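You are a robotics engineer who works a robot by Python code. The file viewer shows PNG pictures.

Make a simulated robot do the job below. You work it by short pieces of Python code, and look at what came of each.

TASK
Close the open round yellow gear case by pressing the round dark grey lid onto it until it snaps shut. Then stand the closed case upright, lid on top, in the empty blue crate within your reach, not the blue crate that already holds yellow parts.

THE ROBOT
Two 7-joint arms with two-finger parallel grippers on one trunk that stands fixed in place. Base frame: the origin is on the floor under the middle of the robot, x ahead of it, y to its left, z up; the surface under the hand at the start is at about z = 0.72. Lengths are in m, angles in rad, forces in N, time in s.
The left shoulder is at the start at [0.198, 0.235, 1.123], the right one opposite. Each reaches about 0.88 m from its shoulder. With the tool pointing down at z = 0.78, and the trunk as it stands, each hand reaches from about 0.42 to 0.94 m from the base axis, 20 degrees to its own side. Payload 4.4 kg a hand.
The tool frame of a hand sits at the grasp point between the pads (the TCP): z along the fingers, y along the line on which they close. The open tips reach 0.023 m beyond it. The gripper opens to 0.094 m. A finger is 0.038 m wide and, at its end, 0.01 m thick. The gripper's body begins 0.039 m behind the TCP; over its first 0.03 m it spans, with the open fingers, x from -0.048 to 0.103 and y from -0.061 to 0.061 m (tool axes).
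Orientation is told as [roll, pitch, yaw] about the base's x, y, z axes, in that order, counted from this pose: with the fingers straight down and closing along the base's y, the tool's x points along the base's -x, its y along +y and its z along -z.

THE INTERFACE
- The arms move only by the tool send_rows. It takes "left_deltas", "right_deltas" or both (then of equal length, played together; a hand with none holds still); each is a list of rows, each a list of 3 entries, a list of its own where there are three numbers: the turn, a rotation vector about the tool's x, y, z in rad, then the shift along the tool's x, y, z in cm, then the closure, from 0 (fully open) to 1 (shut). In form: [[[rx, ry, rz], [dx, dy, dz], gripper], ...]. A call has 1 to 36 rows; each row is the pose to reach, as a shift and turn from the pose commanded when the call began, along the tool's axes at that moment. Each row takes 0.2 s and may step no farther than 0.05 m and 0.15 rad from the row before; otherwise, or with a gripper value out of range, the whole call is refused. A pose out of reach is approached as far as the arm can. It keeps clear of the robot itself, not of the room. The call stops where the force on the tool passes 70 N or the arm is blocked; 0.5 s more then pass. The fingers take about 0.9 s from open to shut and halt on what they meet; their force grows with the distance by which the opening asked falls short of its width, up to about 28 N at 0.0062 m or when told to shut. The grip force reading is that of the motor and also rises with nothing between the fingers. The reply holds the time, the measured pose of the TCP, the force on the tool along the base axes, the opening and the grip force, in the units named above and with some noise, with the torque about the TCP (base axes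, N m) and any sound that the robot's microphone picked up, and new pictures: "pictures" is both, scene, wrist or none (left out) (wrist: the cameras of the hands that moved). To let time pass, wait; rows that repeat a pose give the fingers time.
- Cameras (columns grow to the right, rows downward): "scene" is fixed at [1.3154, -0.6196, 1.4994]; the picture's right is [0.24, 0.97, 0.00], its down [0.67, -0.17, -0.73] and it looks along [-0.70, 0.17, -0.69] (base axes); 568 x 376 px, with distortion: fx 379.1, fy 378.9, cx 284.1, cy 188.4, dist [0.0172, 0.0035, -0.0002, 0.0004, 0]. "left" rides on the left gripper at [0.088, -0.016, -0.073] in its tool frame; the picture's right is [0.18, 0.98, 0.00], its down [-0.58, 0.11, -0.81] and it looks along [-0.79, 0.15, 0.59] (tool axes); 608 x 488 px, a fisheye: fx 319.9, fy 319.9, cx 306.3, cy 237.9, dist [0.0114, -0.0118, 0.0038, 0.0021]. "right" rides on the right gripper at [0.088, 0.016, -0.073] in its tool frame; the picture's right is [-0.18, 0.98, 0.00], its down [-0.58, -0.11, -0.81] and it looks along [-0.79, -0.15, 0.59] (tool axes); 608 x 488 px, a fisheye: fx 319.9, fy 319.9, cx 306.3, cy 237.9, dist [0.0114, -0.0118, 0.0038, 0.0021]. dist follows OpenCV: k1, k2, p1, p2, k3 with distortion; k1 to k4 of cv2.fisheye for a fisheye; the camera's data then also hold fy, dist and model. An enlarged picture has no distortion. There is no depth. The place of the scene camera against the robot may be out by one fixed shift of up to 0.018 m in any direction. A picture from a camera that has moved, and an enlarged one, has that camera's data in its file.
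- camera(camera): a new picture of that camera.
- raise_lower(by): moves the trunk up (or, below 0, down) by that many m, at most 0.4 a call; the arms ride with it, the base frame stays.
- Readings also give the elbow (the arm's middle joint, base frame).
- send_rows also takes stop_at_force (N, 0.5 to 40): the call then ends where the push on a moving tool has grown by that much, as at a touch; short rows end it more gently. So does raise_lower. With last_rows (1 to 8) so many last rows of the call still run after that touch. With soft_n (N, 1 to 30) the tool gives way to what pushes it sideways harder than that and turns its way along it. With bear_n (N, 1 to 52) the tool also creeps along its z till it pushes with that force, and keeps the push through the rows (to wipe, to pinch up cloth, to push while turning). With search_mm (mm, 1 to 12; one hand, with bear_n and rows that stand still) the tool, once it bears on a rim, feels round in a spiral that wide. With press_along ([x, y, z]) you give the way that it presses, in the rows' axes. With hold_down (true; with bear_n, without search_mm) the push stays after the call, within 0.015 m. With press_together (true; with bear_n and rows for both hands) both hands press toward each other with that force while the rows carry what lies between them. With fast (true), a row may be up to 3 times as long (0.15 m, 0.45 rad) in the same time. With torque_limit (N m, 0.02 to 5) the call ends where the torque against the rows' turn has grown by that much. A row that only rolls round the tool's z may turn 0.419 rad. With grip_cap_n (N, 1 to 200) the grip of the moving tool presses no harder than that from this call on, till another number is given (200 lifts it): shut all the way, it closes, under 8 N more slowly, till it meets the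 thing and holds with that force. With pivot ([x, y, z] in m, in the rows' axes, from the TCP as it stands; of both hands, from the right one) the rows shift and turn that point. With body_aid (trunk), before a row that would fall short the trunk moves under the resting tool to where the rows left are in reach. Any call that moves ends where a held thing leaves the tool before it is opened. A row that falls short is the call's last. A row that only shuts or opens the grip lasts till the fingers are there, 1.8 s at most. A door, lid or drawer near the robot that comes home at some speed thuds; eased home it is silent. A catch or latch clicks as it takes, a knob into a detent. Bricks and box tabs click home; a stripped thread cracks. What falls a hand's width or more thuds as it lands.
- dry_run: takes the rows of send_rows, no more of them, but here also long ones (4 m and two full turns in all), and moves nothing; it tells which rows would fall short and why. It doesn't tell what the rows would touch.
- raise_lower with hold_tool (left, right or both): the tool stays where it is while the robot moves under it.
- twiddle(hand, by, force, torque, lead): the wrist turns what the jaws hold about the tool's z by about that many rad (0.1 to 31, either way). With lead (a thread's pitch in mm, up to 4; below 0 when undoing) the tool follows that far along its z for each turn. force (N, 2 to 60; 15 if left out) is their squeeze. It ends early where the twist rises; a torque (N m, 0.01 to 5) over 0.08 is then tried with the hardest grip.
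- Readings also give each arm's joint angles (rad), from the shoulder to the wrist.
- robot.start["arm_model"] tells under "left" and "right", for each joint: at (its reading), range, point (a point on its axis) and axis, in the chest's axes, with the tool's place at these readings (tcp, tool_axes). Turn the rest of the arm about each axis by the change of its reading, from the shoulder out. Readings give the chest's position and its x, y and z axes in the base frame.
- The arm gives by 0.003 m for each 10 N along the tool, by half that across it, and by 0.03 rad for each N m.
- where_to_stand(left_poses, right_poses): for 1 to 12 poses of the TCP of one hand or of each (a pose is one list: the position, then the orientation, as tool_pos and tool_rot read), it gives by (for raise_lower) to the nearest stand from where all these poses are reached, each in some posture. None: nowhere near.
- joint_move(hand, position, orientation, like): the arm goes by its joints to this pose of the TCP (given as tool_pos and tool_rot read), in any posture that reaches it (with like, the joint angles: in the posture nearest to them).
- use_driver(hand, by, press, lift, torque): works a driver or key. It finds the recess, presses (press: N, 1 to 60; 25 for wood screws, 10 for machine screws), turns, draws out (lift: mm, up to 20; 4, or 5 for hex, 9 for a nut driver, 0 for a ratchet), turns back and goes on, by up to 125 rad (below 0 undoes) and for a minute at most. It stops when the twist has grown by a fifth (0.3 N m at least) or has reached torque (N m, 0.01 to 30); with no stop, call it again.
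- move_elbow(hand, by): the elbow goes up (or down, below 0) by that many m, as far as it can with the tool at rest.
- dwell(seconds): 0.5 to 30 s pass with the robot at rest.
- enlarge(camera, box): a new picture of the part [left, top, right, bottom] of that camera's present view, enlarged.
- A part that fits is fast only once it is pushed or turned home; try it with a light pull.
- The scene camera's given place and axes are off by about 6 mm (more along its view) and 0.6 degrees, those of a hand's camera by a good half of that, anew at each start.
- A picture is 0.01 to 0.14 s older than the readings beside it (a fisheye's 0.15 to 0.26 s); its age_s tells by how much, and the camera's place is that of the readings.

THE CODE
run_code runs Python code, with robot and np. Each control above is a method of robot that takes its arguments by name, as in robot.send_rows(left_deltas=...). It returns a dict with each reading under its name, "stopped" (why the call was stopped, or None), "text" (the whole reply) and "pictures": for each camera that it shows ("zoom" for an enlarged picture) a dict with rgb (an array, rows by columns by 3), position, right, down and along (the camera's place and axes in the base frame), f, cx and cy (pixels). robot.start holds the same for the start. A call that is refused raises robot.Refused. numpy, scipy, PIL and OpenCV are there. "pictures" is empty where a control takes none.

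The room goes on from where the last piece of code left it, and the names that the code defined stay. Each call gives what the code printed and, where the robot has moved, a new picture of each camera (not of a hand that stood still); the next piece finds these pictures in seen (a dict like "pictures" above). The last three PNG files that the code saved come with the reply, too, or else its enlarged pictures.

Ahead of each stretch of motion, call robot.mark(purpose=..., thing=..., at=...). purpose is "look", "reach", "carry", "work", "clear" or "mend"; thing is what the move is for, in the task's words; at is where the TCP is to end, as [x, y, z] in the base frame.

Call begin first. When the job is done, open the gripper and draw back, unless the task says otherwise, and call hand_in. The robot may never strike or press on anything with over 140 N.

Request:
begin()

```text
The code runs in /workdir/runs/start0.
time_s: 0.0
left_tool_pos: [0.4501, -0.0898, 1.1058]
left_tool_rot: [0.001, 0.0, 0.002]
left_contact_force: [0.2, -0.2, -0.3]
left_torque: [0.03, -0.01, 0.01]
left_opening: 0.094
left_gripper_force: 0.0
left_joint angles: [2.053, 0.452, -0.904, 2.018, 1.78, -1.918, 2.053]
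left_elbow: [0.5728, 0.2137, 1.1484]
right_tool_pos: [0.3318, -0.5095, 1.014]
right_tool_rot: [-0.002, 0.002, 0.001]
right_contact_force: [0.8, 0.4, -0.3]
right_torque: [-0.01, 0.01, 0.01]
right_opening: 0.0939
right_gripper_force: 0.0
right_joint angles: [-0.597, 1.14, 1.304, 2.393, 1.7, -1.831, 0.328]
right_elbow: [0.0056, -0.5852, 1.0855]
trunk travel left (down, up): [-0.121, 0.267]
chest position: [0.1476, 0.0012, 1.1135]
chest axes: [[0.8898, 0.0, -0.4563], [0.0, 1.0, 0.0], [0.4563, 0.0, 0.8898]]
at 0 s; pictures: scene, right, left
```

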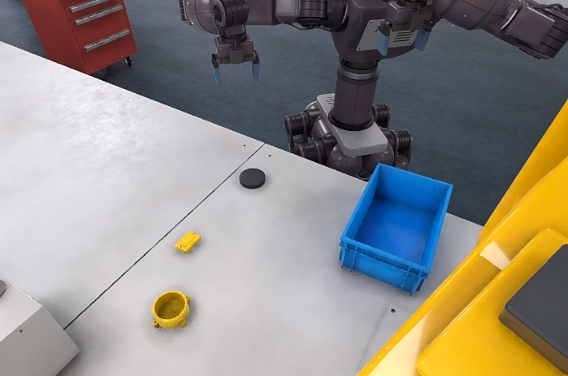

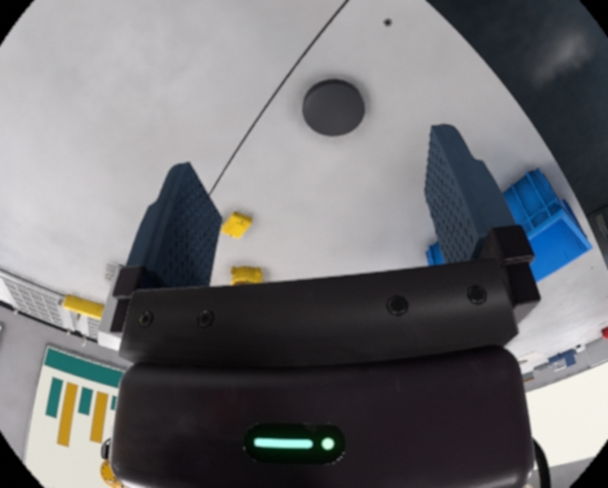

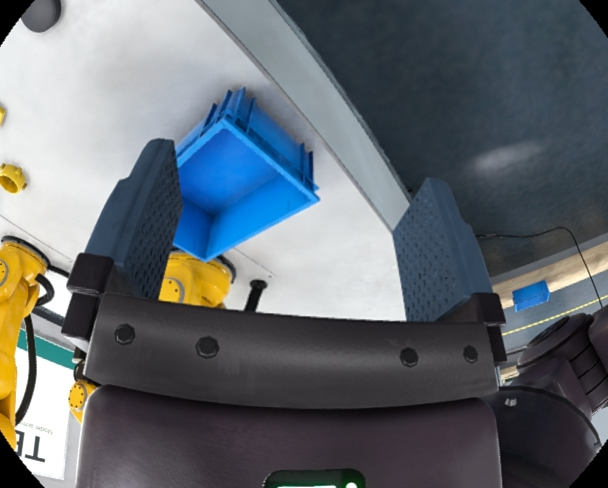

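```python
import numpy as np, cv2
from PIL import Image
S=robot.start
print(S.keys())
for k,p in S['pictures'].items():
    print(k,{a:b for a,b in p.items() if a!='rgb'})
print(S['arm_model'])
z1=robot.enlarge(camera='scene',box=[135,280,210,340])
z2=robot.enlarge(camera='scene',box=[220,155,290,205])
z3=robot.enlarge(camera='scene',box=[320,150,480,310])
for z in (z1,z2,z3):
    p=z['pictures']['zoom']; print({a:b for a,b in p.items() if a!='rgb'},p['rgb'].shape)
```

```text
dict_keys(['stopped', 'text', 'time_s', 'left_tool_pos', 'left_tool_rot', 'left_contact_force', 'left_torque', 'left_opening', 'left_gripper_force', 'left_joint angles', 'left_elbow', 'right_tool_pos', 'right_tool_rot', 'right_contact_force', 'right_torque', 'right_opening', 'right_gripper_force', 'right_joint angles', 'right_elbow', 'trunk travel left (down, up)', 'chest position', 'chest axes', 'pictures', 'arm_model'])
scene {'position': array([ 1.3154, -0.6196,  1.4994]), 'right': array([0.2405, 0.9706, 0.    ]), 'down': array([ 0.6676, -0.1654, -0.7259]), 'along': array([-0.7046,  0.1746, -0.6878]), 'f': 379.1, 'cx': 284.1, 'cy': 188.4, 'fy': 378.9, 'dist': array([ 0.0172,  0.0035, -0.0002,  0.0004,  0.    ]), 'model': 'radial', 'age_s': 0.035}
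right {'position': array([ 0.2448, -0.4921,  1.0852]), 'right': array([ 0.1827,  0.9832, -0.001 ]), 'down': array([ 0.5828, -0.1075,  0.8055]), 'along': array([ 0.7917, -0.1477, -0.5927]), 'f': 319.9, 'cx': 306.3, 'cy': 237.9, 'fy': 319.9, 'dist': array([ 0.0114, -0.0118,  0.0038,  0.0021]), 'model': 'fisheye', 'age_s': 0.219}
left {'position': array([ 0.3627, -0.1085,  1.1804]), 'right': array([-1.854e-01,  9.827e-01,  1.000e-04]), 'down': array([0.5808, 0.1094, 0.8066]), 'along': array([ 0.7927,  0.1496, -0.591 ]), 'f': 319.9, 'cx': 306.3, 'cy': 237.9, 'fy': 319.9, 'dist': array([ 0.0114, -0.0118,  0.0038,  0.0021]), 'model': 'fisheye', 'age_s': 0.22}
{'left': {'at': [2.05251, 0.45274, -0.90391, 2.01743, 1.78058, -1.91777, 2.05198], 'range': [[-1.15192, 2.96706], [-0.40143, 2.56563], [-2.56563, 2.56563], [0.03491, 2.51327], [-2.86234, 2.86234], [-2.00713, 2.00713], [-3.00197, 3.00197]], 'point': [[0.02, 0.1708, 0.0], [0.0394, 0.2353, 0.0305], [0.1377, 0.2365, 0.0847], [0.3616, 0.2099, 0.2221], [0.3243, 0.1053, 0.2522], [0.1971, -0.0907, 0.2768], [0.2222, -0.0907, 0.2279]], 'axis': [[0.0, -0.9553, -0.2955], [-0.4632, -0.2619, 0.8467], [-0.8759, -0.01, -0.4823], [0.4474, -0.3911, -0.8043], [0.5412, 0.8344, -0.1046], [-0.7895, 0.4614, -0.4047], [-0.4561, 0.0, 0.8899]], 'slides': [False, False, False, False, False, False, False], 'tcp': [0.271, -0.0907, 0.1327], 'tool_axes': [[-0.8899, -0.0016, -0.4561], [-0.0014, 1.0, -0.0007], [0.4561, 0.0, -0.8899]]}, 'right': {'at': [-0.5962, 1.14005, 1.30428, 2.39267, 1.69943, -1.83137, 0.3276], 'range': [[-1.15192, 2.96706], [-0.40143, 2.56563], [-2.56563, 2.56563], [0.03491, 2.51327], [-2.86234, 2.86234], [-2.00713, 2.00713], [-3.00197, 3.00197]], 'point': [[0.02, -0.1708, 0.0], [0.0077, -0.2437, 0.0036], [-0.0344, -0.3419, -0.0309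], [-0.1129, -0.5864, -0.092], [-0.0294, -0.582, -0.013], [0.1345, -0.5088, 0.1387], [0.1595, -0.5089, 0.0897]], 'axis': [[0.0, -0.9553, 0.2955], [-0.8275, 0.1659, 0.5364], [-0.3748, -0.8746, -0.3076], [-0.6882, 0.0401, 0.7244], [0.6975, 0.3117, 0.6453], [0.2865, -0.9466, 0.1476], [0.455, -0.0011, -0.8905]], 'slides': [False, False, False, False, False, False, False], 'tcp': [0.2082, -0.509, -0.0056], 'tool_axes': [[-0.8905, -0.0005, -0.455], [0.0001, 1.0, -0.0012], [0.455, -0.0011, -0.8905]]}}
{'position': array([ 1.3154, -0.6196,  1.4994]), 'right': array([0.2405, 0.9706, 0.    ]), 'down': array([ 0.6676, -0.1654, -0.7259]), 'along': array([-0.7046,  0.1746, -0.6878]), 'f': 2382.2, 'cx': 983.0, 'cy': -573.9, 'age_s': 0.035} (377, 568, 3)
{'position': array([ 1.3154, -0.6196,  1.4994]), 'right': array([0.2405, 0.9706, 0.    ]), 'down': array([ 0.6676, -0.1654, -0.7259]), 'along': array([-0.7046,  0.1746, -0.6878]), 'f': 2854.1, 'cx': 502.9, 'cy': 251.4, 'age_s': 0.035} (377, 568, 3)
{'position': array([ 1.3154, -0.6196,  1.4994]), 'right': array([0.2405, 0.9706, 0.    ]), 'down': array([ 0.6676, -0.1654, -0.7259]), 'along': array([-0.7046,  0.1746, -0.6878]), 'f': 892.9, 'cx': 12.3, 'cy': 90.4, 'age_s': 0.035} (377, 568, 3)
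at 0 s; pictures: 002_zoom.png, 003_zoom.png, 004_zoom.png
```

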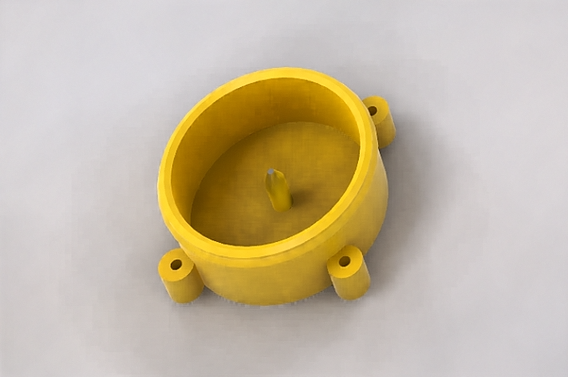

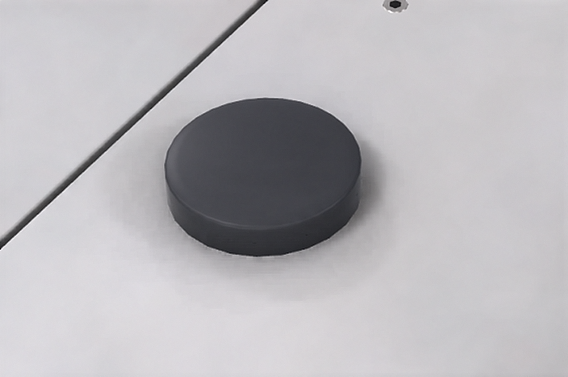

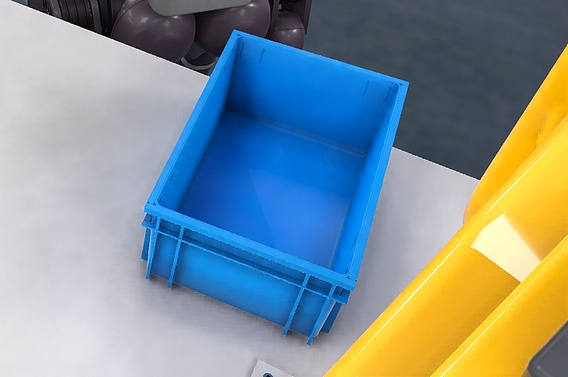

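```python
Z={'s_case':z1['pictures']['zoom'],'s_lid':z2['pictures']['zoom'],'s_crate':z3['pictures']['zoom']}
Z['r_lid']=robot.enlarge(camera='right',box=[285,65,385,150])['pictures']['zoom']
Z['r_case']=robot.enlarge(camera='right',box=[200,200,300,295])['pictures']['zoom']
Z['l_crate']=robot.enlarge(camera='left',box=[150,70,340,280])['pictures']['zoom']
for k in ('r_lid','r_case','l_crate'):
    p=Z[k]; print({a:b for a,b in p.items() if a!='rgb'},p['rgb'].shape)
```

```text
{'position': array([ 0.2448, -0.4921,  1.0852]), 'right': array([ 0.1827,  0.9832, -0.001 ]), 'down': array([ 0.5828, -0.1075,  0.8055]), 'along': array([ 0.7917, -0.1477, -0.5927]), 'f': 1724.8, 'cx': 127.0, 'cy': 1074.8, 'age_s': 0.219} (608, 608, 3)
{'position': array([ 0.2448, -0.4921,  1.0852]), 'right': array([ 0.1827,  0.9832, -0.001 ]), 'down': array([ 0.5828, -0.1075,  0.8055]), 'along': array([ 0.7917, -0.1477, -0.5927]), 'f': 1849.0, 'cx': 644.2, 'cy': 244.7, 'age_s': 0.219} (608, 608, 3)
{'position': array([ 0.3627, -0.1085,  1.1804]), 'right': array([-1.854e-01,  9.827e-01,  1.000e-04]), 'down': array([0.5808, 0.1094, 0.8066]), 'along': array([ 0.7927,  0.1496, -0.591 ]), 'f': 780.8, 'cx': 489.2, 'cy': 495.5, 'age_s': 0.22} (608, 608, 3)
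at 0 s; pictures: 005_zoom.png, 006_zoom.png, 007_zoom.png
```

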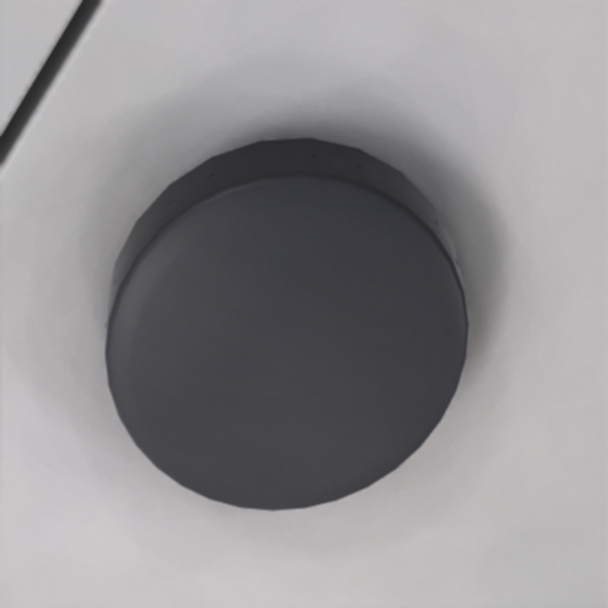

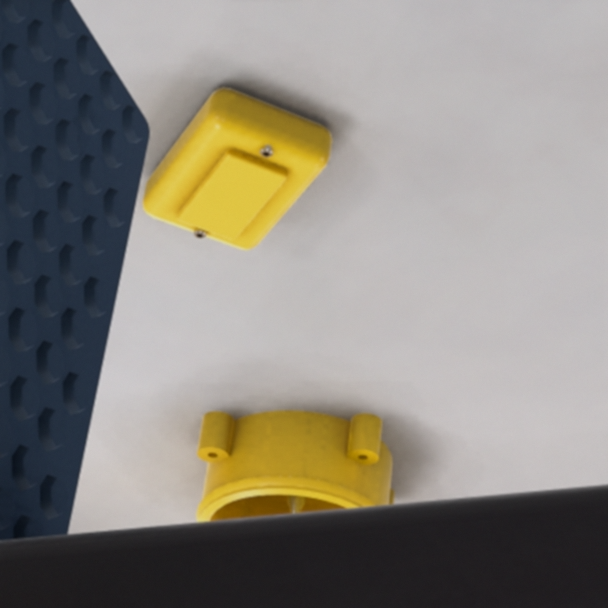

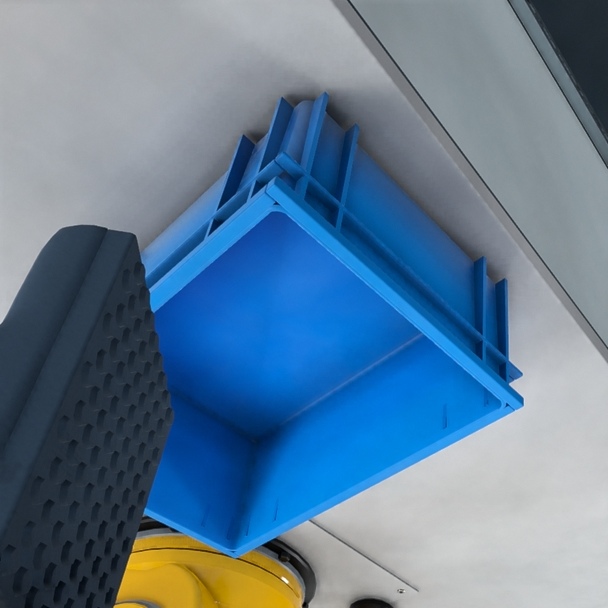

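```python
from scipy.spatial.transform import Rotation as Rot
from scipy.optimize import least_squares
np.set_printoptions(precision=4,suppress=True)
def ray(p,u,v):
    m=p.get('model'); K=np.array([[p['f'],0,p['cx']],[0,p.get('fy',p['f']),p['cy']],[0,0,1]])
    pt=np.array([[[u,v]]],float)
    if m=='fisheye': x,y=cv2.fisheye.undistortPoints(pt,K,np.array(p['dist'],float))[0,0]
    elif m=='radial': x,y=cv2.undistortPoints(pt,K,np.array(p['dist'],float))[0,0]
    else: x,y=(u-p['cx'])/p['f'],(v-p['cy'])/p['f']
    d=x*np.array(p['right'])+y*np.array(p['down'])+np.array(p['along'])
    return np.array(p['position']),d/np.linalg.norm(d)
def onz(p,u,v,z):
    o,d=ray(p,u,v); return o+d*(z-o[2])/d[2]
def proj(p,P):
    P=np.atleast_2d(P)-np.array(p['position'])
    c=np.stack([P@p['right'],P@p['down'],P@p['along']],1)
    m=p.get('model'); K=np.array([[p['f'],0,p['cx']],[0,p.get('fy',p['f']),p['cy']],[0,0,1]])
    if m=='fisheye': return cv2.fisheye.projectPoints(c[None],np.zeros(3),np.zeros(3),K,np.array(p['dist'],float))[0][0]
    if m=='radial': return cv2.projectPoints(c,np.zeros(3),np.zeros(3),K,np.array(p['dist'],float))[0][:,0]
    return np.stack([p['f']*c[:,0]/c[:,2]+p['cx'],p['f']*c[:,1]/c[:,2]+p['cy']],1)
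def tri(*obs):
    A=np.zeros((3,3));b=np.zeros(3);R=[]
    for p,u,v in obs:
        o,d=ray(p,u,v);M=np.eye(3)-np.outer(d,d);A+=M;b+=M@o;R.append((M,o))
    X=np.linalg.solve(A,b);return X,[round(float(np.linalg.norm(M@(X-o))),4) for M,o in R]
P0=S['pictures']
print('lid top',tri((Z['s_lid'],263,164),(Z['r_lid'],287,342)))
print('hole',tri((P0['scene'],269.5,156),(P0['right'],387.5,22)))
print('hole', tri((Z['s_lid'],395,4),(P0['right'],387.5,22)))
for a in [(176,263),(345,261),(372,110)]:
    print([ (tri((Z['s_case'],*a),(Z['r_case'],*b))) for b in [(212,455),(362,457)]])
print('crate corners')
for a,b in [((235,30),(274,180)),((408,82),(523,402)),((355,286),(235,556))]:
    print(tri((Z['s_crate'],*a),(Z['l_crate'],*b)))
for z in (0.735,):
  print([onz(Z['s_lid'],*a,z) for a in [(165,168),(361,160),(263,98),(263,230)]])
  print([onz(Z['r_lid'],*a,z) for a in [(106,350),(467,325),(300,175),(275,510)]])
```

```text
lid top (array([ 0.4562, -0.5013,  0.7319]), [0.0052, 0.0052])
hole (array([ 0.3528, -0.4259,  0.719 ]), [0.0048, 0.0048])
hole (array([ 0.3525, -0.4255,  0.7203]), [0.0041, 0.0041])
[(array([ 0.8566, -0.791 ,  0.7106]), [0.0063, 0.0063]), (array([ 0.8695, -0.7605,  0.7165]), [0.0352, 0.0352])]
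[(array([ 0.856 , -0.7613,  0.7069]), [0.022, 0.022]), (array([ 0.8696, -0.7326,  0.7101]), [0.0071, 0.0071])]
[(array([ 0.8146, -0.7433,  0.7325]), [0.0203, 0.0203]), (array([ 0.8279, -0.7168,  0.7352]), [0.0069, 0.0069])]
crate corners
(array([ 0.5942, -0.1718,  0.8315]), [0.0004, 0.0004])
(array([ 0.7225, -0.021 ,  0.8319]), [0.0034, 0.0034])
(array([ 0.9495, -0.2161,  0.834 ]), [0.0019, 0.0019])
[array([ 0.4524, -0.5456,  0.735 ]), array([ 0.4666, -0.4682,  0.735 ]), array([ 0.4191, -0.4995,  0.735 ]), array([ 0.4978, -0.514 ,  0.735 ])]
[array([ 0.4496, -0.5352,  0.735 ]), array([ 0.4581, -0.4576,  0.735 ]), array([ 0.4197, -0.4897,  0.735 ]), array([ 0.4969, -0.5036,  0.735 ])]
at 0 s; pictures: none, as the robot has not moved
```

```python
print(onz(Z['s_case'],268,165,0.755), onz(Z['s_case'],282,208,0.72))
Z['l_case']=robot.enlarge(camera='left',box=[0,140,70,215])['pictures']['zoom']
for yaw in (0,-0.7,-1.4,0.7):
  for z in (0.76,0.82):
    r=robot.where_to_stand(right_poses=[[0.845,-0.755,z,0,0,yaw]])
    print(yaw,z,r['text'])
print(robot.where_to_stand(right_poses=[[0.457,-0.497,0.74,0,0,0]])['text'])
print(robot.where_to_stand(right_poses=[[0.77,-0.195,0.76,0,0,0]])['text'])
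```

```text
[ 0.8509 -0.7566  0.755 ] [ 0.8472 -0.7587  0.72  ]
0 0.76 by: None
0 0.82 by: None
-0.7 0.76 by: None
-0.7 0.82 by: None
-1.4 0.76 by: None
-1.4 0.82 by: None
0.7 0.76 by: None
0.7 0.82 by: None
by: 0.0
by: -0.1
at 0 s; pictures: scene, 008_zoom.png
```

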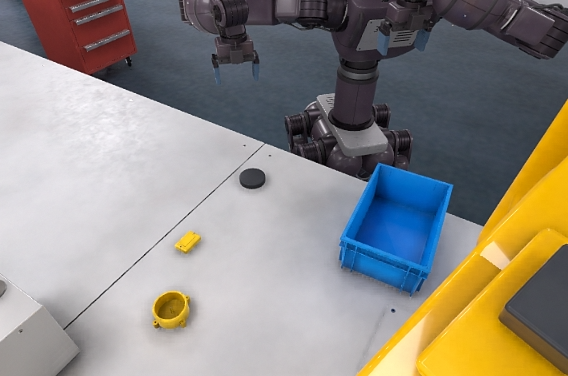

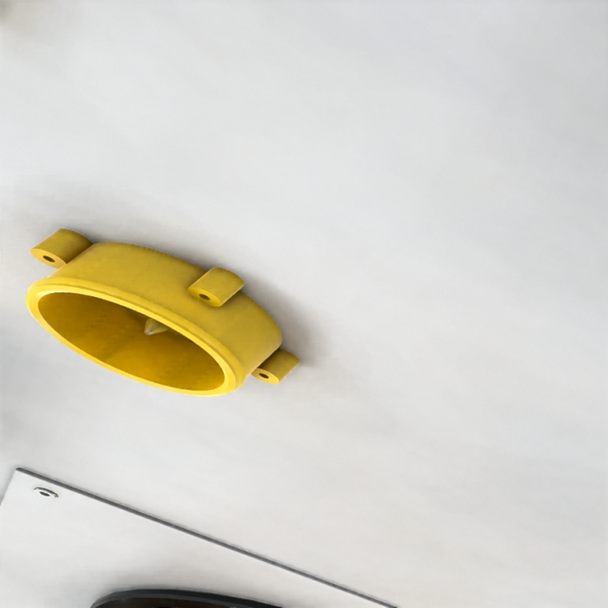

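```python
for yaw in (-0.3,-0.68,-1.0):
  print(yaw,[(p,robot.where_to_stand(right_poses=[[0.848,-0.753,0.745,0,-p,yaw]]).get('by')) for p in (0.2,0.35,0.5,0.65,0.8,0.95,1.1,1.3)])
for pos in [(0.6,-0.5),(0.65,-0.55),(0.7,-0.6),(0.75,-0.65),(0.8,-0.7),(0.82,-0.73)]:
  print(pos,[(y,robot.where_to_stand(right_poses=[[*pos,0.745,0,0,y]]).get('by')) for y in (0,-0.7,-1.4,0.7)])
```

```text
-0.3 [(0.2, None), (0.35, None), (0.5, None), (0.65, None), (0.8, None), (0.95, None), (1.1, None), (1.3, None)]
-0.68 [(0.2, None), (0.35, None), (0.5, None), (0.65, None), (0.8, None), (0.95, None), (1.1, -0.1), (1.3, -0.1)]
-1.0 [(0.2, None), (0.35, None), (0.5, None), (0.65, None), (0.8, None), (0.95, None), (1.1, None), (1.3, None)]
(0.6, -0.5) [(0, 0.0), (-0.7, 0.0), (-1.4, 0.0), (0.7, 0.0)]
(0.65, -0.55) [(0, -0.1), (-0.7, -0.1), (-1.4, -0.1), (0.7, -0.1)]
(0.7, -0.6) [(0, -0.1), (-0.7, -0.1), (-1.4, -0.1), (0.7, -0.1)]
(0.75, -0.65) [(0, -0.1), (-0.7, -0.1), (-1.4, -0.1), (0.7, -0.1)]
(0.8, -0.7) [(0, None), (-0.7, None), (-1.4, None), (0.7, None)]
(0.82, -0.73) [(0, None), (-0.7, None), (-1.4, None), (0.7, None)]
at 0 s; pictures: scene
```

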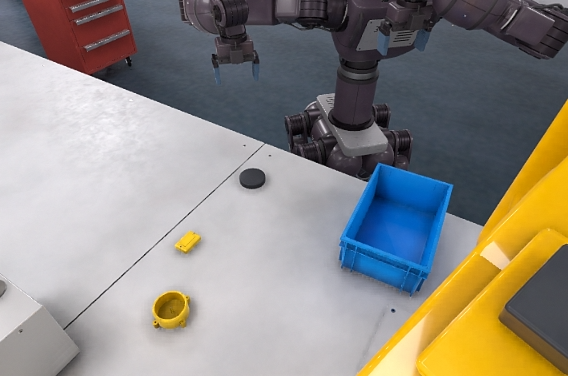

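```python
R0=np.diag([-1.,1,-1])
def RM(rpy): return Rot.from_euler('xyz',rpy).as_matrix()@R0
def RPY(R): return Rot.from_matrix(R@R0.T).as_euler('xyz')
def row(p0,Rc,p,R,g):
    return [Rot.from_matrix(Rc.T@R).as_rotvec().tolist(),(Rc.T@(np.array(p)-p0)*100).tolist(),float(g)]
p0=np.array(S['right_tool_pos']);Rc=RM(S['right_tool_rot'])
for tilt in (0,0.2,0.4,0.6,0.8):
    r=robot.dry_run(right_deltas=[row(p0,Rc,[0.85,-0.753,0.76],RM([0,-tilt,-0.72]),0)])
    print(tilt,r['text'])
AM=S['arm_model']
def fk(q,hand='right',full=False):
    m=AM[hand];T=np.eye(4);pts=[]
    for i in range(7):
        a=np.array(m['axis'][i]);a=a/np.linalg.norm(a);p=np.array(m['point'][i])
        pts.append(T[:3,:3]@p+T[:3,3])
        R=Rot.from_rotvec(a*(q[i]-m['at'][i])).as_matrix()
        Ti=np.eye(4);Ti[:3,:3]=R;Ti[:3,3]=p-R@p;T=T@Ti
    P=T[:3,:3]@np.array(m['tcp'])+T[:3,3];R=T[:3,:3]@np.array(m['tool_axes']).T
    return (P,R,pts) if full else (P,R)
C=np.array(S['chest axes']).T;cp=np.array(S['chest position'])
P,R,pts=fk(S['right_joint angles'],full=True);print(C@P+cp,C@R,[C@x+cp for x in pts])
```

```text
0 right hand would fall short: row 1 (row 1: joint 1, 2, 5 at its end (1 is at the shoulder); short by 0.199 m and 0.227 rad; no clear posture reaches the last pose from here; with body_aid the robot looks for a place from which the rows are in reach)
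0.2 right hand would fall short: row 1 (row 1: joint 1, 2, 5 at its end (1 is at the shoulder); short by 0.179 m and 0.209 rad; no clear posture reaches the last pose from here; with body_aid the robot looks for a place from which the rows are in reach)
0.4 right hand would fall short: row 1 (row 1: the arm is stretched; short by 0.084 m and 0.122 rad; the last pose is in reach with the trunk moved by -0.1 m; with body_aid the robot looks for a place from which the rows are in reach)
0.6 right hand would fall short: row 1 (row 1: the arm is stretched; short by 0.057 m and 0.087 rad; the last pose is in reach with the trunk moved by -0.1 m; with body_aid the robot looks for a place from which the rows are in reach)
0.8 right hand would fall short: row 1 (row 1: the arm is stretched; short by 0.037 m and 0.07 rad; the last pose is in reach with the trunk moved by -0.05 m; with body_aid the robot looks for a place from which the rows are in reach)
[ 0.3301 -0.5076  1.0133] [[-1.     -0.0003 -0.0023]
 [-0.0003  1.     -0.0005]
 [ 0.0023 -0.0005 -1.    ]] [array([ 0.1654, -0.1696,  1.1044]), array([ 0.1561, -0.2425,  1.1132]), array([ 0.1028, -0.3407,  1.1018]), array([ 0.005 , -0.5852,  1.0833]), array([ 0.1154, -0.5808,  1.1154]), array([ 0.3305, -0.5075,  1.1754]), array([ 0.3304, -0.5076,  1.1204])]
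at 0 s; pictures: scene
```

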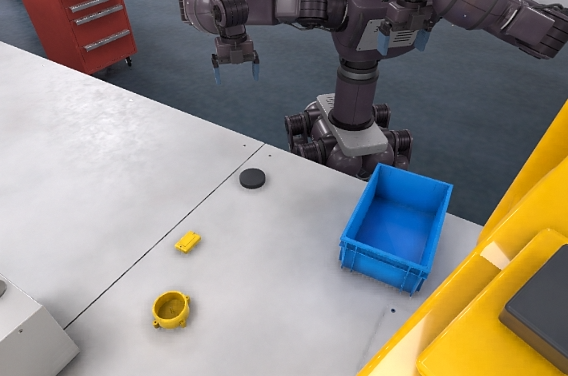

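```python
import re
def reach(pos,tilt,yaw):
    t=robot.dry_run(right_deltas=[row(p0,Rc,pos,RM([0,-tilt,yaw]),0)])['text']
    m=re.search(r'trunk moved by (\S+) m',t)
    return m.group(1) if m else ('no' if 'no clear' in t else t[-150:])
u=np.array([np.cos(-0.75),np.sin(-0.75),0])
for tilt in (0.3,0.4,0.5):
    print(tilt,[(d,reach(np.array([0.85,-0.753,0.76])+d*u,tilt,-0.72)) for d in (-0.06,-0.04,-0.02,0,0.01,0.02,0.035)])
Z['s_hand']=robot.enlarge(camera='scene',box=[185,10,290,95])['pictures']['zoom']
Z['s_robot']=robot.enlarge(camera='scene',box=[270,0,568,190])['pictures']['zoom']
Z['r_f']=robot.enlarge(camera='right',box=[380,110,540,290])['pictures']['zoom']
```

```text
0.3 [(-0.06, '-0.05'), (-0.04, '-0.1'), (-0.02, '-0.1'), (0, 'no'), (0.01, 'no'), (0.02, 'no'), (0.035, 'no')]
0.4 [(-0.06, '-0.1'), (-0.04, '-0.05'), (-0.02, '-0.1'), (0, '-0.1'), (0.01, 'no'), (0.02, 'no'), (0.035, 'no')]
0.5 [(-0.06, '-0.1'), (-0.04, '-0.1'), (-0.02, '-0.05'), (0, '-0.1'), (0.01, '-0.1'), (0.02, 'no'), (0.035, 'no')]
at 0 s; pictures: scene, 096_zoom.png, 097_zoom.png, 098_zoom.png
```

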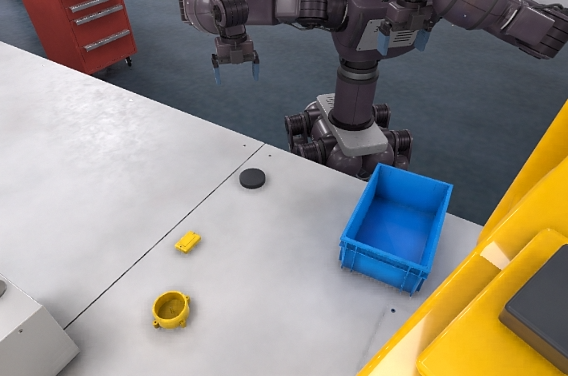

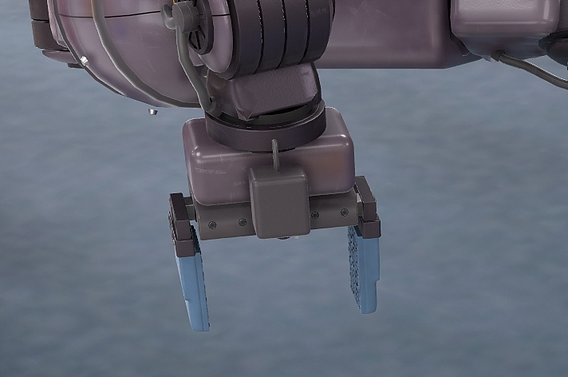

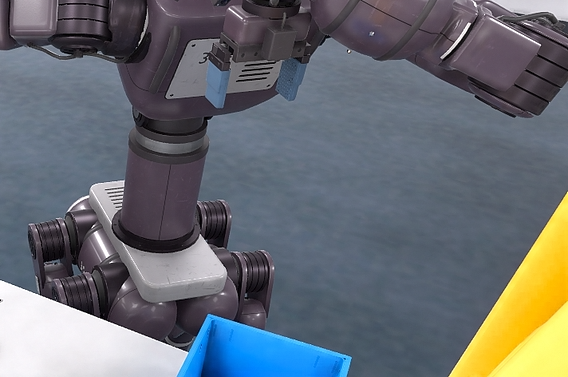

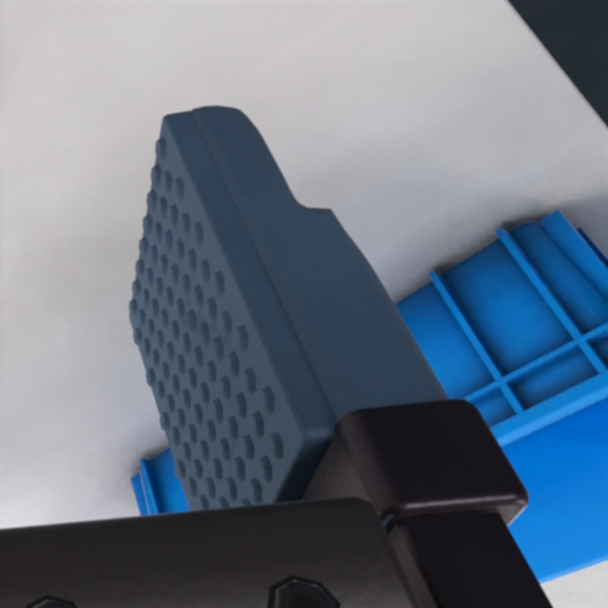

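```python
def ony(p,u_,v,y):
    o,d=ray(p,u_,v); return o+d*(y-o[1])/d[1]
print('waist',ony(Z['s_robot'],170,112,0),ony(Z['s_robot'],168,135,0),ony(Z['s_robot'],156,228,0))
# right finger tips in the scene camera
for sy in (-1,1):
    print(proj(Z['s_hand'],[p0+Rc@np.array([sx*0.019,sy*0.047,0.023]) for sx in (-1,1)]))
print(proj(Z['r_f'],[p0+Rc@np.array([sx*0.019,0.047,0.023]) for sx in (-1,1)]))
print('lugs')
print(tri((Z['s_case'],372,110),(Z['r_case'],362,457),(Z['l_case'],205,296)))
print(tri((Z['r_case'],212,455),(Z['l_case'],48,259)))
print(tri((Z['s_case'],345,261),(Z['l_case'],264,376)))
print([onz(Z['s_case'],*a,0.737) for a in [(176,263),(345,261),(372,110)]])
print('pin',tri((Z['s_case'],271,172),(Z['l_case'],147,333)))
print('rim',tri((Z['s_case'],268,163),(Z['l_case'],132,341)))
rng=np.array(AM['right']['range'])
def ik(P,R,q0,C=C,cp=cp,hand='right'):
    Pc=C.T@(np.array(P)-cp);Rcc=C.T@R
    def f(q):
        a,b=fk(q,hand);return np.r_[(a-Pc)*10,Rot.from_matrix(b.T@Rcc).as_rotvec()*5,(q-q0)*0.01]
    s=least_squares(f,np.clip(q0,rng[:,0]+.01,rng[:,1]-.01),bounds=(rng[:,0],rng[:,1]));return s.x,np.linalg.norm(s.fun[:3])/10
q0=np.array(S['right_joint angles'])
for L in (0.1,0.2,0.25,0.32):
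    th0=0.4738;piv=cp-L*C[:,2]
    for by in (0,-0.05,-0.1,-0.121):
        th=np.arccos(np.cos(th0)+by/L);Cn=Rot.from_euler('y',th).as_matrix();cn=piv+L*Cn[:,2]
        q,e=ik(np.array([0.85,-0.753,0.76])+0.1*u,RM([0,-0.4,-0.72]),np.array([1.5,0.8,0.5,0.3,0,-1,0]),Cn,cn)
        print(L,by,round(th,2),cn,'margin',round(0.1-e,3),'left swung',Cn@C.T@(np.array(S['left_tool_pos'])-cp)+cn)
```

```text
waist [0.0112 0.     0.8553] [0.0169 0.     0.8088] [0.0226 0.     0.589 ]
[[213.7822 328.4051]
 [206.2003 299.7759]]
[[363.8844 310.9598]
 [352.7181 283.1995]]
[[104.115  331.3481]
 [134.4899 124.6712]]
lugs
(array([ 0.8263, -0.7182,  0.7375]), [0.005, 0.0092, 0.0051])
(array([ 0.7972, -0.7567,  0.7504]), [0.0042, 0.0042])
(array([ 0.8828, -0.736 ,  0.7386]), [0.0008, 0.0008])
[array([ 0.8694, -0.7913,  0.737 ]), array([ 0.8825, -0.7356,  0.737 ]), array([ 0.8266, -0.7232,  0.737 ])]
pin (array([ 0.8487, -0.7578,  0.7483]), [0.0011, 0.0011])
rim (array([ 0.8485, -0.7582,  0.7552]), [0.0021, 0.0021])
0.1 0 0.47 [0.1476 0.0012 1.1135] margin -0.062 left swung [ 0.4501 -0.0898  1.1058]
0.1 -0.05 1.17 [0.1941 0.0012 1.0635] margin -0.018 left swung [ 0.4212 -0.0898  0.8635]
0.1 -0.1 1.68 [0.2014 0.0012 1.0135] margin -0.012 left swung [ 0.3017 -0.0898  0.728 ]
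0.1 -0.121 1.9 [0.1967 0.0012 0.9925] margin -0.028 left swung [ 0.2337 -0.0898  0.6922]
0.2 0 0.47 [0.1476 0.0012 1.1135] margin -0.062 left swung [ 0.4501 -0.0898  1.1058]
0.2 -0.05 0.88 [0.21   0.0012 1.0635] margin -0.006 left swung [ 0.4853 -0.0898  0.9379]
0.2 -0.1 1.17 [0.2405 0.0012 1.0135] margin 0.021 left swung [ 0.4676 -0.0898  0.8135]
0.2 -0.121 1.28 [0.2481 0.0012 0.9925] margin 0.027 left swung [ 0.4515 -0.0898  0.7685]
0.25 0 0.47 [0.1476 0.0012 1.1135] margin -0.062 left swung [ 0.4501 -0.0898  1.1058]
0.25 -0.05 0.81 [0.2145 0.0012 1.0635] margin -0.003 left swung [ 0.4976 -0.0898  0.9566]
0.25 -0.1 1.06 [0.2515 0.0012 1.0135] margin 0.029 left swung [ 0.4994 -0.0898  0.84  ]
0.25 -0.121 1.15 [0.262  0.0012 0.9925] margin 0.037 left swung [ 0.4926 -0.0898  0.7965]
0.32 0 0.47 [0.1476 0.0012 1.1135] margin -0.062 left swung [ 0.4501 -0.0898  1.1058]
0.32 -0.05 0.75 [0.2191 0.0012 1.0635] margin 0.0 left swung [ 0.5082 -0.0898  0.9744]
0.32 -0.1 0.96 [0.2629 0.0012 1.0135] margin 0.037 left swung [ 0.5274 -0.0898  0.8666]
0.32 -0.121 1.03 [0.2765 0.0012 0.9925] margin 0.048 left swung [ 0.5288 -0.0898  0.8254]
at 0 s; pictures: none, as the robot has not moved
```

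```python
def contour(mask,seed=None):
    cs,_=cv2.findContours(mask.astype(np.uint8),cv2.RETR_EXTERNAL,cv2.CHAIN_APPROX_NONE)
    if seed is not None: cs=[c for c in cs if cv2.pointPolygonTest(c,seed,False)>0]
    return max(cs,key=cv2.contourArea)[:,0].astype(float)
ang=np.linspace(0,2*np.pi,120,endpoint=False)
def circ(c,r,R=np.eye(3)): return np.array(c)+r*(np.outer(np.cos(ang),R[:,0])+np.outer(np.sin(ang),R[:,1]))
from scipy.spatial import ConvexHull
def hulld(pts,q):
    e=ConvexHull(pts).equations;return (q@e[:,:2].T+e[:,2]).max(1)
def lidres(p,cn,x,y,z,r,h):
    return hulld(proj(p,np.r_[circ([x,y,z],r),circ([x,y,z+h],r)]),cn)+0.5
cs=contour(Z['s_lid']['rgb'].mean(2)<115,(263,170));cr=contour(Z['r_lid']['rgb'].mean(2)<105,(290,340))
for z in (0.715,0.72):
  for k,cn in (('s_lid',cs),('r_lid',cr)):
    s=least_squares(lambda v:lidres(Z[k],cn,v[0],v[1],z,v[2],v[3]),[0.457,-0.5,0.039,0.015],loss='soft_l1',x_scale=0.001);print(z,k,s.x,np.std(s.fun))
Z['r_fl']=robot.enlarge(camera='right',box=[140,140,260,260])['pictures']['zoom']
Z['r_fr']=robot.enlarge(camera='right',box=[380,105,500,225])['pictures']['zoom']
for k,sy in (('r_fl',-1),('r_fr',1)):
    print(k,Z[k]['f'],proj(Z[k],[p0+Rc@np.array([sx*0.019,sy*0.047,0.023]) for sx in (-1,1)]))
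print('edge',onz(P0['scene'],262,142,0.72),onz(P0['scene'],482,226,0.72),'small part',onz(P0['scene'],188,241,0.73),'robot base',onz(P0['left'],200,262,0.72),onz(P0['left'],257,283,0.72))
pl=np.array(S['left_tool_pos']);Rl=RM(S['left_tool_rot'])
for yaw in (0,-0.35,-0.7):
    Rg=RM([0,-0.5,yaw])
    print(yaw,robot.dry_run(right_deltas=[row(p0,Rc,[0.45,-0.495,0.81],Rg,0),row(p0,Rc,[0.457,-0.497,0.75],Rg,0)],left_deltas=[row(pl,Rl,[0.58,0.16,1.12],Rl,0)]*2)['text'])
```

```text
0.715 s_lid [ 0.4522 -0.5057  0.0403  0.0145] 2.030454434396644
0.715 r_lid [ 0.4608 -0.4957  0.041   0.0138] 3.679089059058081
0.72 s_lid [ 0.4577 -0.5064  0.04    0.0144] 2.030454432662046
0.72 r_lid [ 0.4579 -0.4956  0.0404  0.0136] 3.6790890577521447
r_fl 1365.0 [[405.9115 424.2892]
 [224.4091 154.753 ]]
r_fr 1202.2 [[148.7337 478.9315]
 [192.3098 182.4316]]
edge [ 0.2739 -0.4397  0.72  ] [0.7881 0.0599 0.72  ] small part [ 0.6587 -0.7114  0.73  ] robot base [ 1.1496 -0.2665  0.72  ] [ 1.2384 -0.0972  0.72  ]
0 every row is in reach
-0.35 every row is in reach
-0.7 every row is in reach
at 0 s; pictures: scene, 100_zoom.png, 101_zoom.png
```

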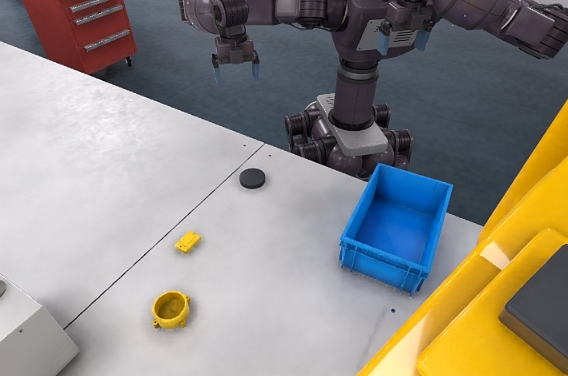

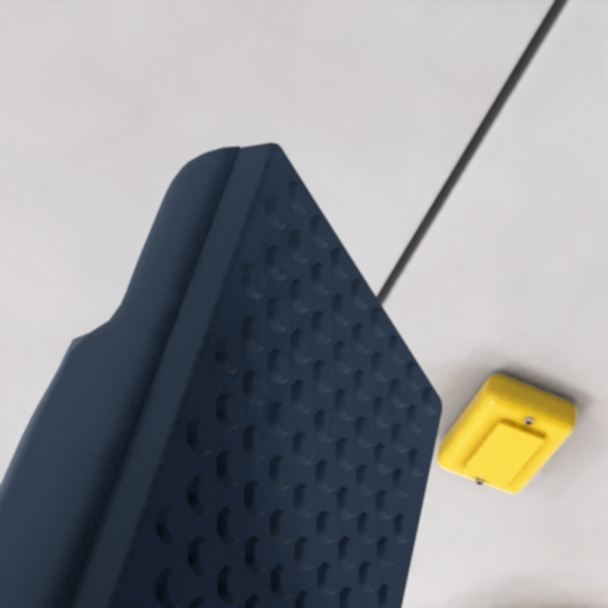

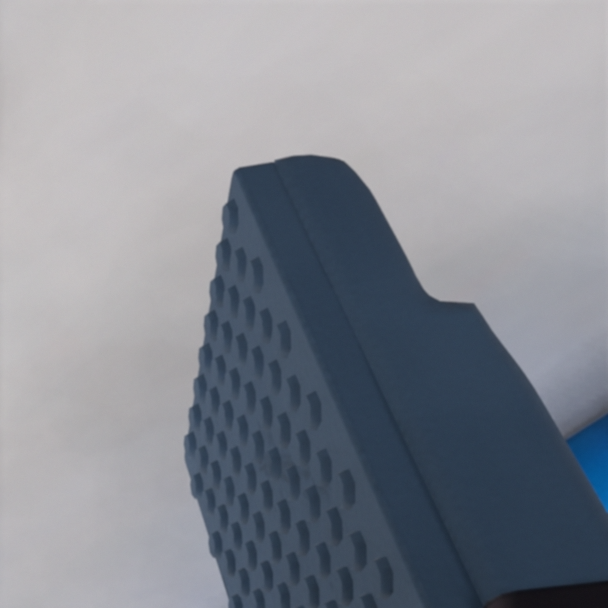

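```python
# hand camera mount correction from the finger corners
def corr(p,pt,Rt,v):
    q=dict(p);dR=Rt@Rot.from_rotvec(v[3:6]).as_matrix()@Rt.T
    q['position']=np.array(p['position'])+Rt@v[:3]
    for k in ('right','down','along'): q[k]=dR@np.array(p[k])
    return q
FO=[('r_fl',[-.019,-.047,.023],(441,405)),('r_fl',[.019,-.047,.023],(278,142)),('r_fr',[-.019,.047,.023],(186,456)),('r_fr',[.019,.047,.023],(234,168))]
def fres(v): return np.concatenate([(proj(corr(Z[k],p0,Rc,v),p0+Rc@np.array(x))[0]-o)/6 for k,x,o in FO]+[v[:3]/0.003,v[3:6]/0.005])
s=least_squares(fres,np.zeros(6),x_scale=0.001);CV=s.x;print(CV,s.fun)
cmd={'right':(p0.copy(),RM([0,0,0])),'left':(pl.copy(),RM([0,0,0]))}
def ease(n): t=np.arange(1,n+1)/n; return 0.5-0.5*np.cos(np.pi*t)
def bez(pts,t):
    pts=[np.array(x,float) for x in pts]
    while len(pts)>1: pts=[a+(b-a)*t for a,b in zip(pts[:-1],pts[1:])]
    return pts[0]
def path(hand,pts,R,g,n):
    pc,Rk=cmd[hand];rv=Rot.from_matrix(Rk.T@R).as_rotvec()
    return [row(pc,Rk,bez([pc]+list(pts),t),Rk@Rot.from_rotvec(rv*t).as_matrix(),g) for t in ease(n)]
Rg=RM([0,-0.5,-0.45]);pre=np.array([0.452,-0.497,0.805])
rr=path('right',[[0.43,-0.495,0.92],pre],Rg,0,11);lt=np.array([0.58,0.16,1.12]);ll=path('left',[lt],RM([0,0,0]),0,11)
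d=robot.dry_run(right_deltas=rr,left_deltas=ll)['text'];print(d)
if 'every row' in d:
    robot.mark(purpose='reach',thing='round dark grey lid',at=pre.tolist())
    r1=robot.send_rows(right_deltas=rr,left_deltas=ll);print(r1['text'])
    cmd['right']=(pre,Rg);cmd['left']=(lt,RM([0,0,0]))
```

```text
[ 0.0005 -0.0039 -0.0019  0.0002 -0.0016  0.002 ] [ 0.8529  0.5414 -0.4547 -0.7462 -0.6341  1.1764  0.0358 -0.5059  0.1789
 -1.2951 -0.6229  0.0331 -0.3222  0.3927]
every row is in reach
time_s: 2.8
left_tool_pos: [0.5804, 0.1597, 1.121]
left_tool_rot: [0.001, 0.0, 0.002]
left_contact_force: [-0.4, 0.5, 0.4]
left_torque: [-0.02, 0.01, 0.03]
left_opening: 0.094
left_gripper_force: 0.0
left_joint angles: [1.958, 1.237, -0.948, 2.07, 1.894, -1.822, 1.349]
left_elbow: [0.4754, 0.4808, 1.1876]
right_tool_pos: [0.4521, -0.4955, 0.8036]
right_tool_rot: [-0.001, -0.495, -0.449]
right_contact_force: [-1.0, -0.8, 0.8]
right_torque: [-0.04, -0.02, 0.01]
right_opening: 0.0939
right_gripper_force: 0.1
right_joint angles: [-0.295, 1.183, 0.358, 2.313, 0.682, -1.157, 1.054]
right_elbow: [0.0667, -0.5955, 1.0098]
left joints allow a turn about the tool's z of: [4.363, -1.745]
right joints allow a turn about the tool's z of: [3.142, -4.712]
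trunk travel left (down, up): [-0.121, 0.267]
chest position: [0.148, 0.0012, 1.1131]
chest axes: [[0.8891, 0.0001, -0.4576], [-0.0001, 1.0, 0.0], [0.4576, 0.0, 0.8891]]
at 3 s; pictures: scene, right, left
```

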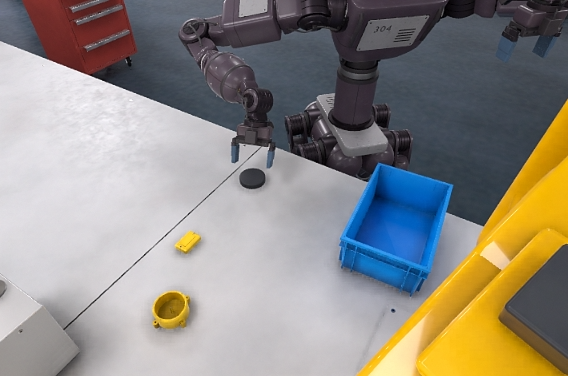

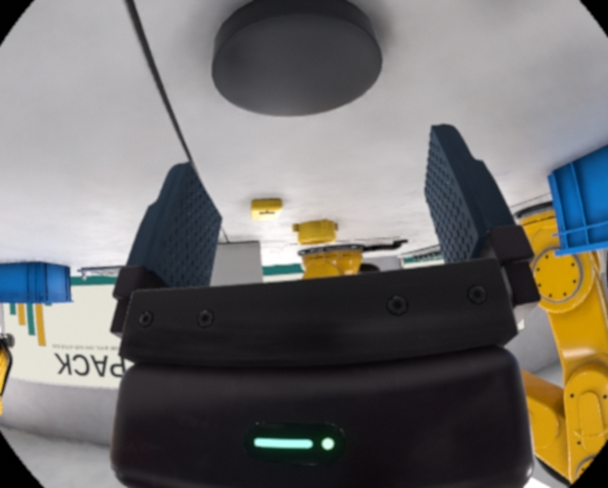

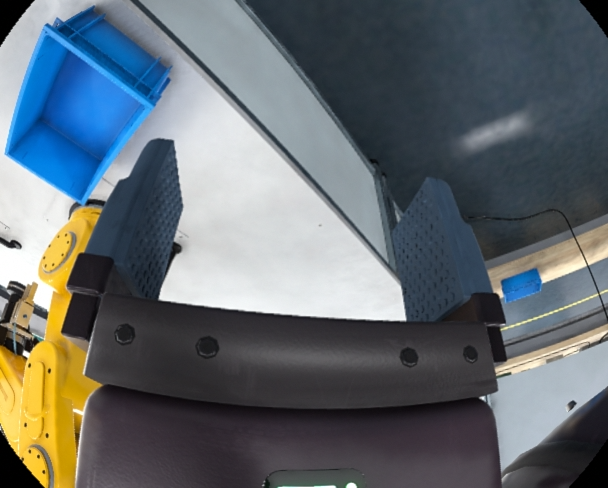

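```python
def toolof(p):
    # tool pose from the nominal camera pose
    Mc=np.array([P0['right'][k] for k in ('right','down','along')]).T;Mt=Rc.T@Mc;ot=Rc.T@(P0['right']['position']-p0)
    R=np.array([p[k] for k in ('right','down','along')]).T@np.linalg.inv(Mt);R=Rot.from_matrix(R).as_matrix()
    return np.array(p['position'])-R@ot,R
def cc(p,v=None): 
    a,b=toolof(p);return corr(p,a,b,CV if v is None else v)
Z['r1']=robot.camera(camera='right')['pictures']['right']
Z['r1_lid']=robot.enlarge(camera='right',box=[200,0,395,130])['pictures']['zoom']
Z['r1_case']=robot.enlarge(camera='right',box=[265,185,365,275])['pictures']['zoom']
Z['s1']=robot.enlarge(camera='scene',box=[205,125,305,195])['pictures']['zoom']
print(toolof(Z['r1'])[0],RPY(toolof(Z['r1'])[1]))
```

```text
[ 0.4516 -0.4965  0.8044] [-0.0014 -0.4948 -0.4504]
at 3 s; pictures: 110_zoom.png, 111_zoom.png, 112_zoom.png
```

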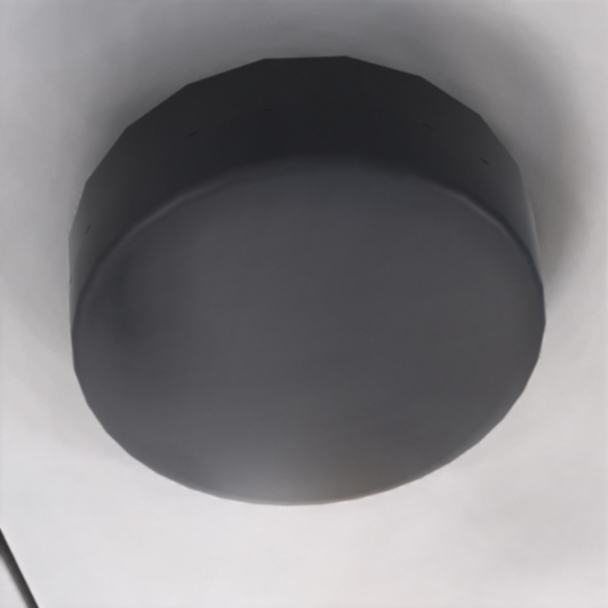

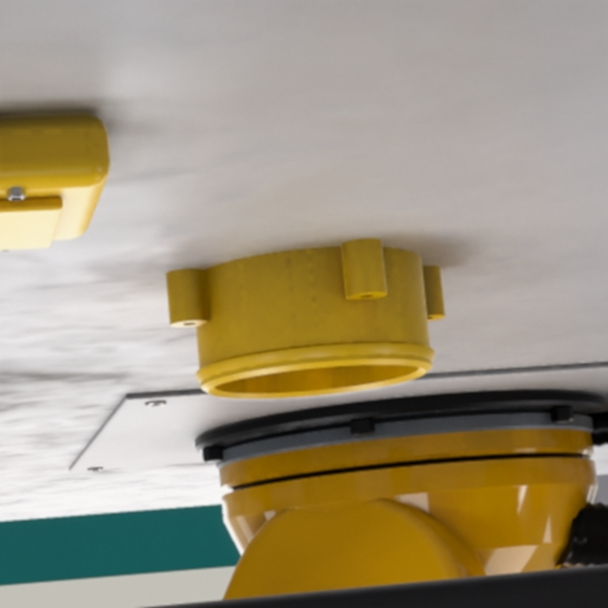

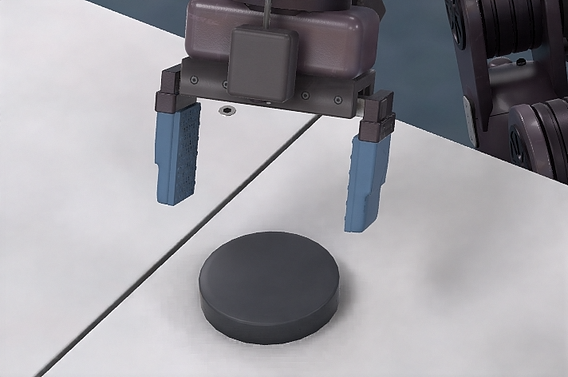

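```python
from scipy.ndimage import map_coordinates,gaussian_filter
def refine(img,pts,w=8,sig=1.0):
    # pts: closed convex outline; snap each to the strongest edge along its normal
    h=pts[ConvexHull(pts).vertices];h=np.r_[h,h[:1]];sl=np.r_[0,np.cumsum(np.linalg.norm(np.diff(h,axis=0),axis=1))]
    t=np.linspace(0,sl[-1],150,endpoint=False);q=np.stack([np.interp(t,sl,h[:,0]),np.interp(t,sl,h[:,1])],1)
    tg=np.roll(q,-1,0)-np.roll(q,1,0);n=np.stack([tg[:,1],-tg[:,0]],1);n/=np.linalg.norm(n,axis=1)[:,None]
    if ((q-q.mean(0))*n).sum()<0:n=-n
    g=gaussian_filter(img.astype(float),sig);o=np.arange(-w,w+.01,.25);out=[]
    for a,b in zip(q,n):
        x=a+o[:,None]*b;v=map_coordinates(g,[x[:,1],x[:,0]],order=3,mode='nearest',prefilter=False);out.append(x[np.argmax(np.gradient(v))])
    return np.array(out)
E={}
for k,seed,th in (('s_lid',(263,170),115),('r_lid',(290,340),100),('r1_lid',(300,330),0)):
    im=Z[k]['rgb'].mean(2)
    c=contour(im<th,seed) if th else np.array([(262,59),(345,56),(420,76),(481,115),(519,167),(535,225),(546,310),(533,370),(480,434),(385,490),(290,505),(200,491),(118,444),(76,375),(69,240),(85,182),(126,127),(188,84)],float)
    E[k]=refine(np.log(im+10),c,10)
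s1f=[([-.019,-.047,.023],(173,205)),([.019,-.047,.023],(193,193)),([-.019,.047,.023],(345,229))]
t1,R1=toolof(Z['r1'])
def sc(p,w): return corr(p,None,np.eye(3),w)
def res(v):
    x,y,z,r,h=v[:5];c=v[5:11];w=v[11:17]
    o=[lidres(cc(Z[k],c),E[k],x,y,z,r,h)/4 for k in ('r_lid','r1_lid')]+[lidres(sc(Z['s_lid'],w),E['s_lid'],x,y,z,r,h)/4,fres(c),w[:3]/0.012,w[3:]/0.008]
    o+=[(proj(sc(Z['s1'],w),t1+R1@np.array(a))[0]-b)/2 for a,b in s1f]
    o+=[(proj(sc(Z['s_hand'],w),p0+Rc@np.array(a))[0]-b)/3 for a,b in [([-.019,-.047,.023],(209,331)),([-.019,.047,.023],(361,313))]]
    return np.concatenate(o)
s=least_squares(res,np.r_[0.457,-0.5,0.72,0.04,0.014,CV,np.zeros(6)],x_scale=0.001,loss='soft_l1');print(s.x,s.cost)
print(np.sqrt(np.diag(np.linalg.inv(s.jac.T@s.jac))));print([np.std(s.fun[i*150:(i+1)*150])*4 for i in range(3)],s.fun[450:])
V=s.x
def res2(v,c): return np.concatenate([lidres(cc(Z[k],c),E[k],*v) for k in ('r_lid','r1_lid')])
for c in (np.zeros(6),CV): print(least_squares(res2,V[:5],args=(c,),x_scale=0.001).x)
print('lug',tri((sc(Z['s_case'],V[11:]),372,110),(cc(Z['r_case'],V[5:11]),362,457),(cc(Z['r1_case'],V[5:11]),366,295)))
print('rim',tri((sc(Z['s_case'],V[11:]),268,163),(cc(Z['r1_case'],V[5:11]),315,378)))
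```

```text
[ 0.4595 -0.503   0.7179  0.0399  0.0152  0.0009 -0.0028 -0.0032  0.0045
  0.0015  0.0084  0.0028 -0.0003  0.0101  0.0028 -0.0072 -0.0014] 60.36967528294562
[0.0007 0.0006 0.0006 0.0001 0.0003 0.0006 0.0005 0.0007 0.0027 0.0012
 0.0038 0.0053 0.007  0.0072 0.0047 0.0066 0.0063]
[np.float64(4.824580175195827), np.float64(1.0925196766105787), np.float64(1.523014412108631)] [ 1.7901  0.0974  0.703  -0.8099 -0.9369  0.749  -0.9522 -0.7275  0.2905
 -0.9353 -1.0518  0.9041  0.3045  1.6745  0.2309 -0.0262  0.842   0.3545
 -0.9006 -0.1739  0.8581 -0.3761  1.0519 -0.7782 -1.3154 -0.4457  0.0125
 -0.761  -0.9053 -0.4457]
[ 0.4574 -0.4966  0.7233  0.0386  0.0126]
[ 0.4582 -0.5014  0.7209  0.0392  0.0145]
lug (array([ 0.8292, -0.7215,  0.7338]), [0.0006, 0.001, 0.0009])
rim (array([ 0.8514, -0.7562,  0.7509]), [0.0003, 0.0003])
at 3 s; pictures: none, as the robot has not moved
```

```python
c=np.array([(270,140),(310,138),(358,149),(400,173),(433,207),(455,252),(467,315),(463,370),(425,443),(355,493),(275,510),(205,496),(140,445),(108,375),(107,330),(113,270),(131,229),(163,189),(210,158)],float)
E['r_lid']=refine(np.log(Z['r_lid']['rgb'].mean(2)+10),c,4)
s=least_squares(res,V,x_scale=0.001,loss='soft_l1');V=s.x;print(V,s.cost)
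print([np.std(s.fun[i*150:(i+1)*150])*4 for i in range(3)],s.fun[450:])
for c in (np.zeros(6),CV): print(least_squares(res2,V[:5],args=(c,),x_scale=0.001).x)
print('hole',tri((sc(Z['s_lid'],V[11:]),395,4),(cc(P0['right'],V[5:11]),387.5,22)))
```

```text
[ 0.4593 -0.5028  0.7181  0.0397  0.0153  0.0007 -0.003  -0.003   0.0041
  0.0019  0.0067  0.     -0.0001  0.0071  0.0036 -0.0066 -0.0011] 23.863145072753973
[np.float64(1.3076692143999848), np.float64(1.0746853183347225), np.float64(1.5226654267123638)] [ 1.6036  0.1711  0.5187 -0.8654 -0.8742  0.905  -0.7405 -0.6342  0.2436
 -1.008  -0.997   0.8192  0.3826  1.3336  0.0008 -0.0117  0.5922  0.4505
 -0.8312 -0.1396  0.6623 -0.2243  0.8971 -0.626  -1.2106 -0.2028 -0.0885
 -1.1347 -0.8187 -0.7925]
[ 0.458  -0.497   0.7222  0.0385  0.0133]
[ 0.4587 -0.5018  0.7198  0.0391  0.0152]
hole (array([ 0.3535, -0.4252,  0.7173]), [0.0003, 0.0003])
at 3 s; pictures: none, as the robot has not moved
```

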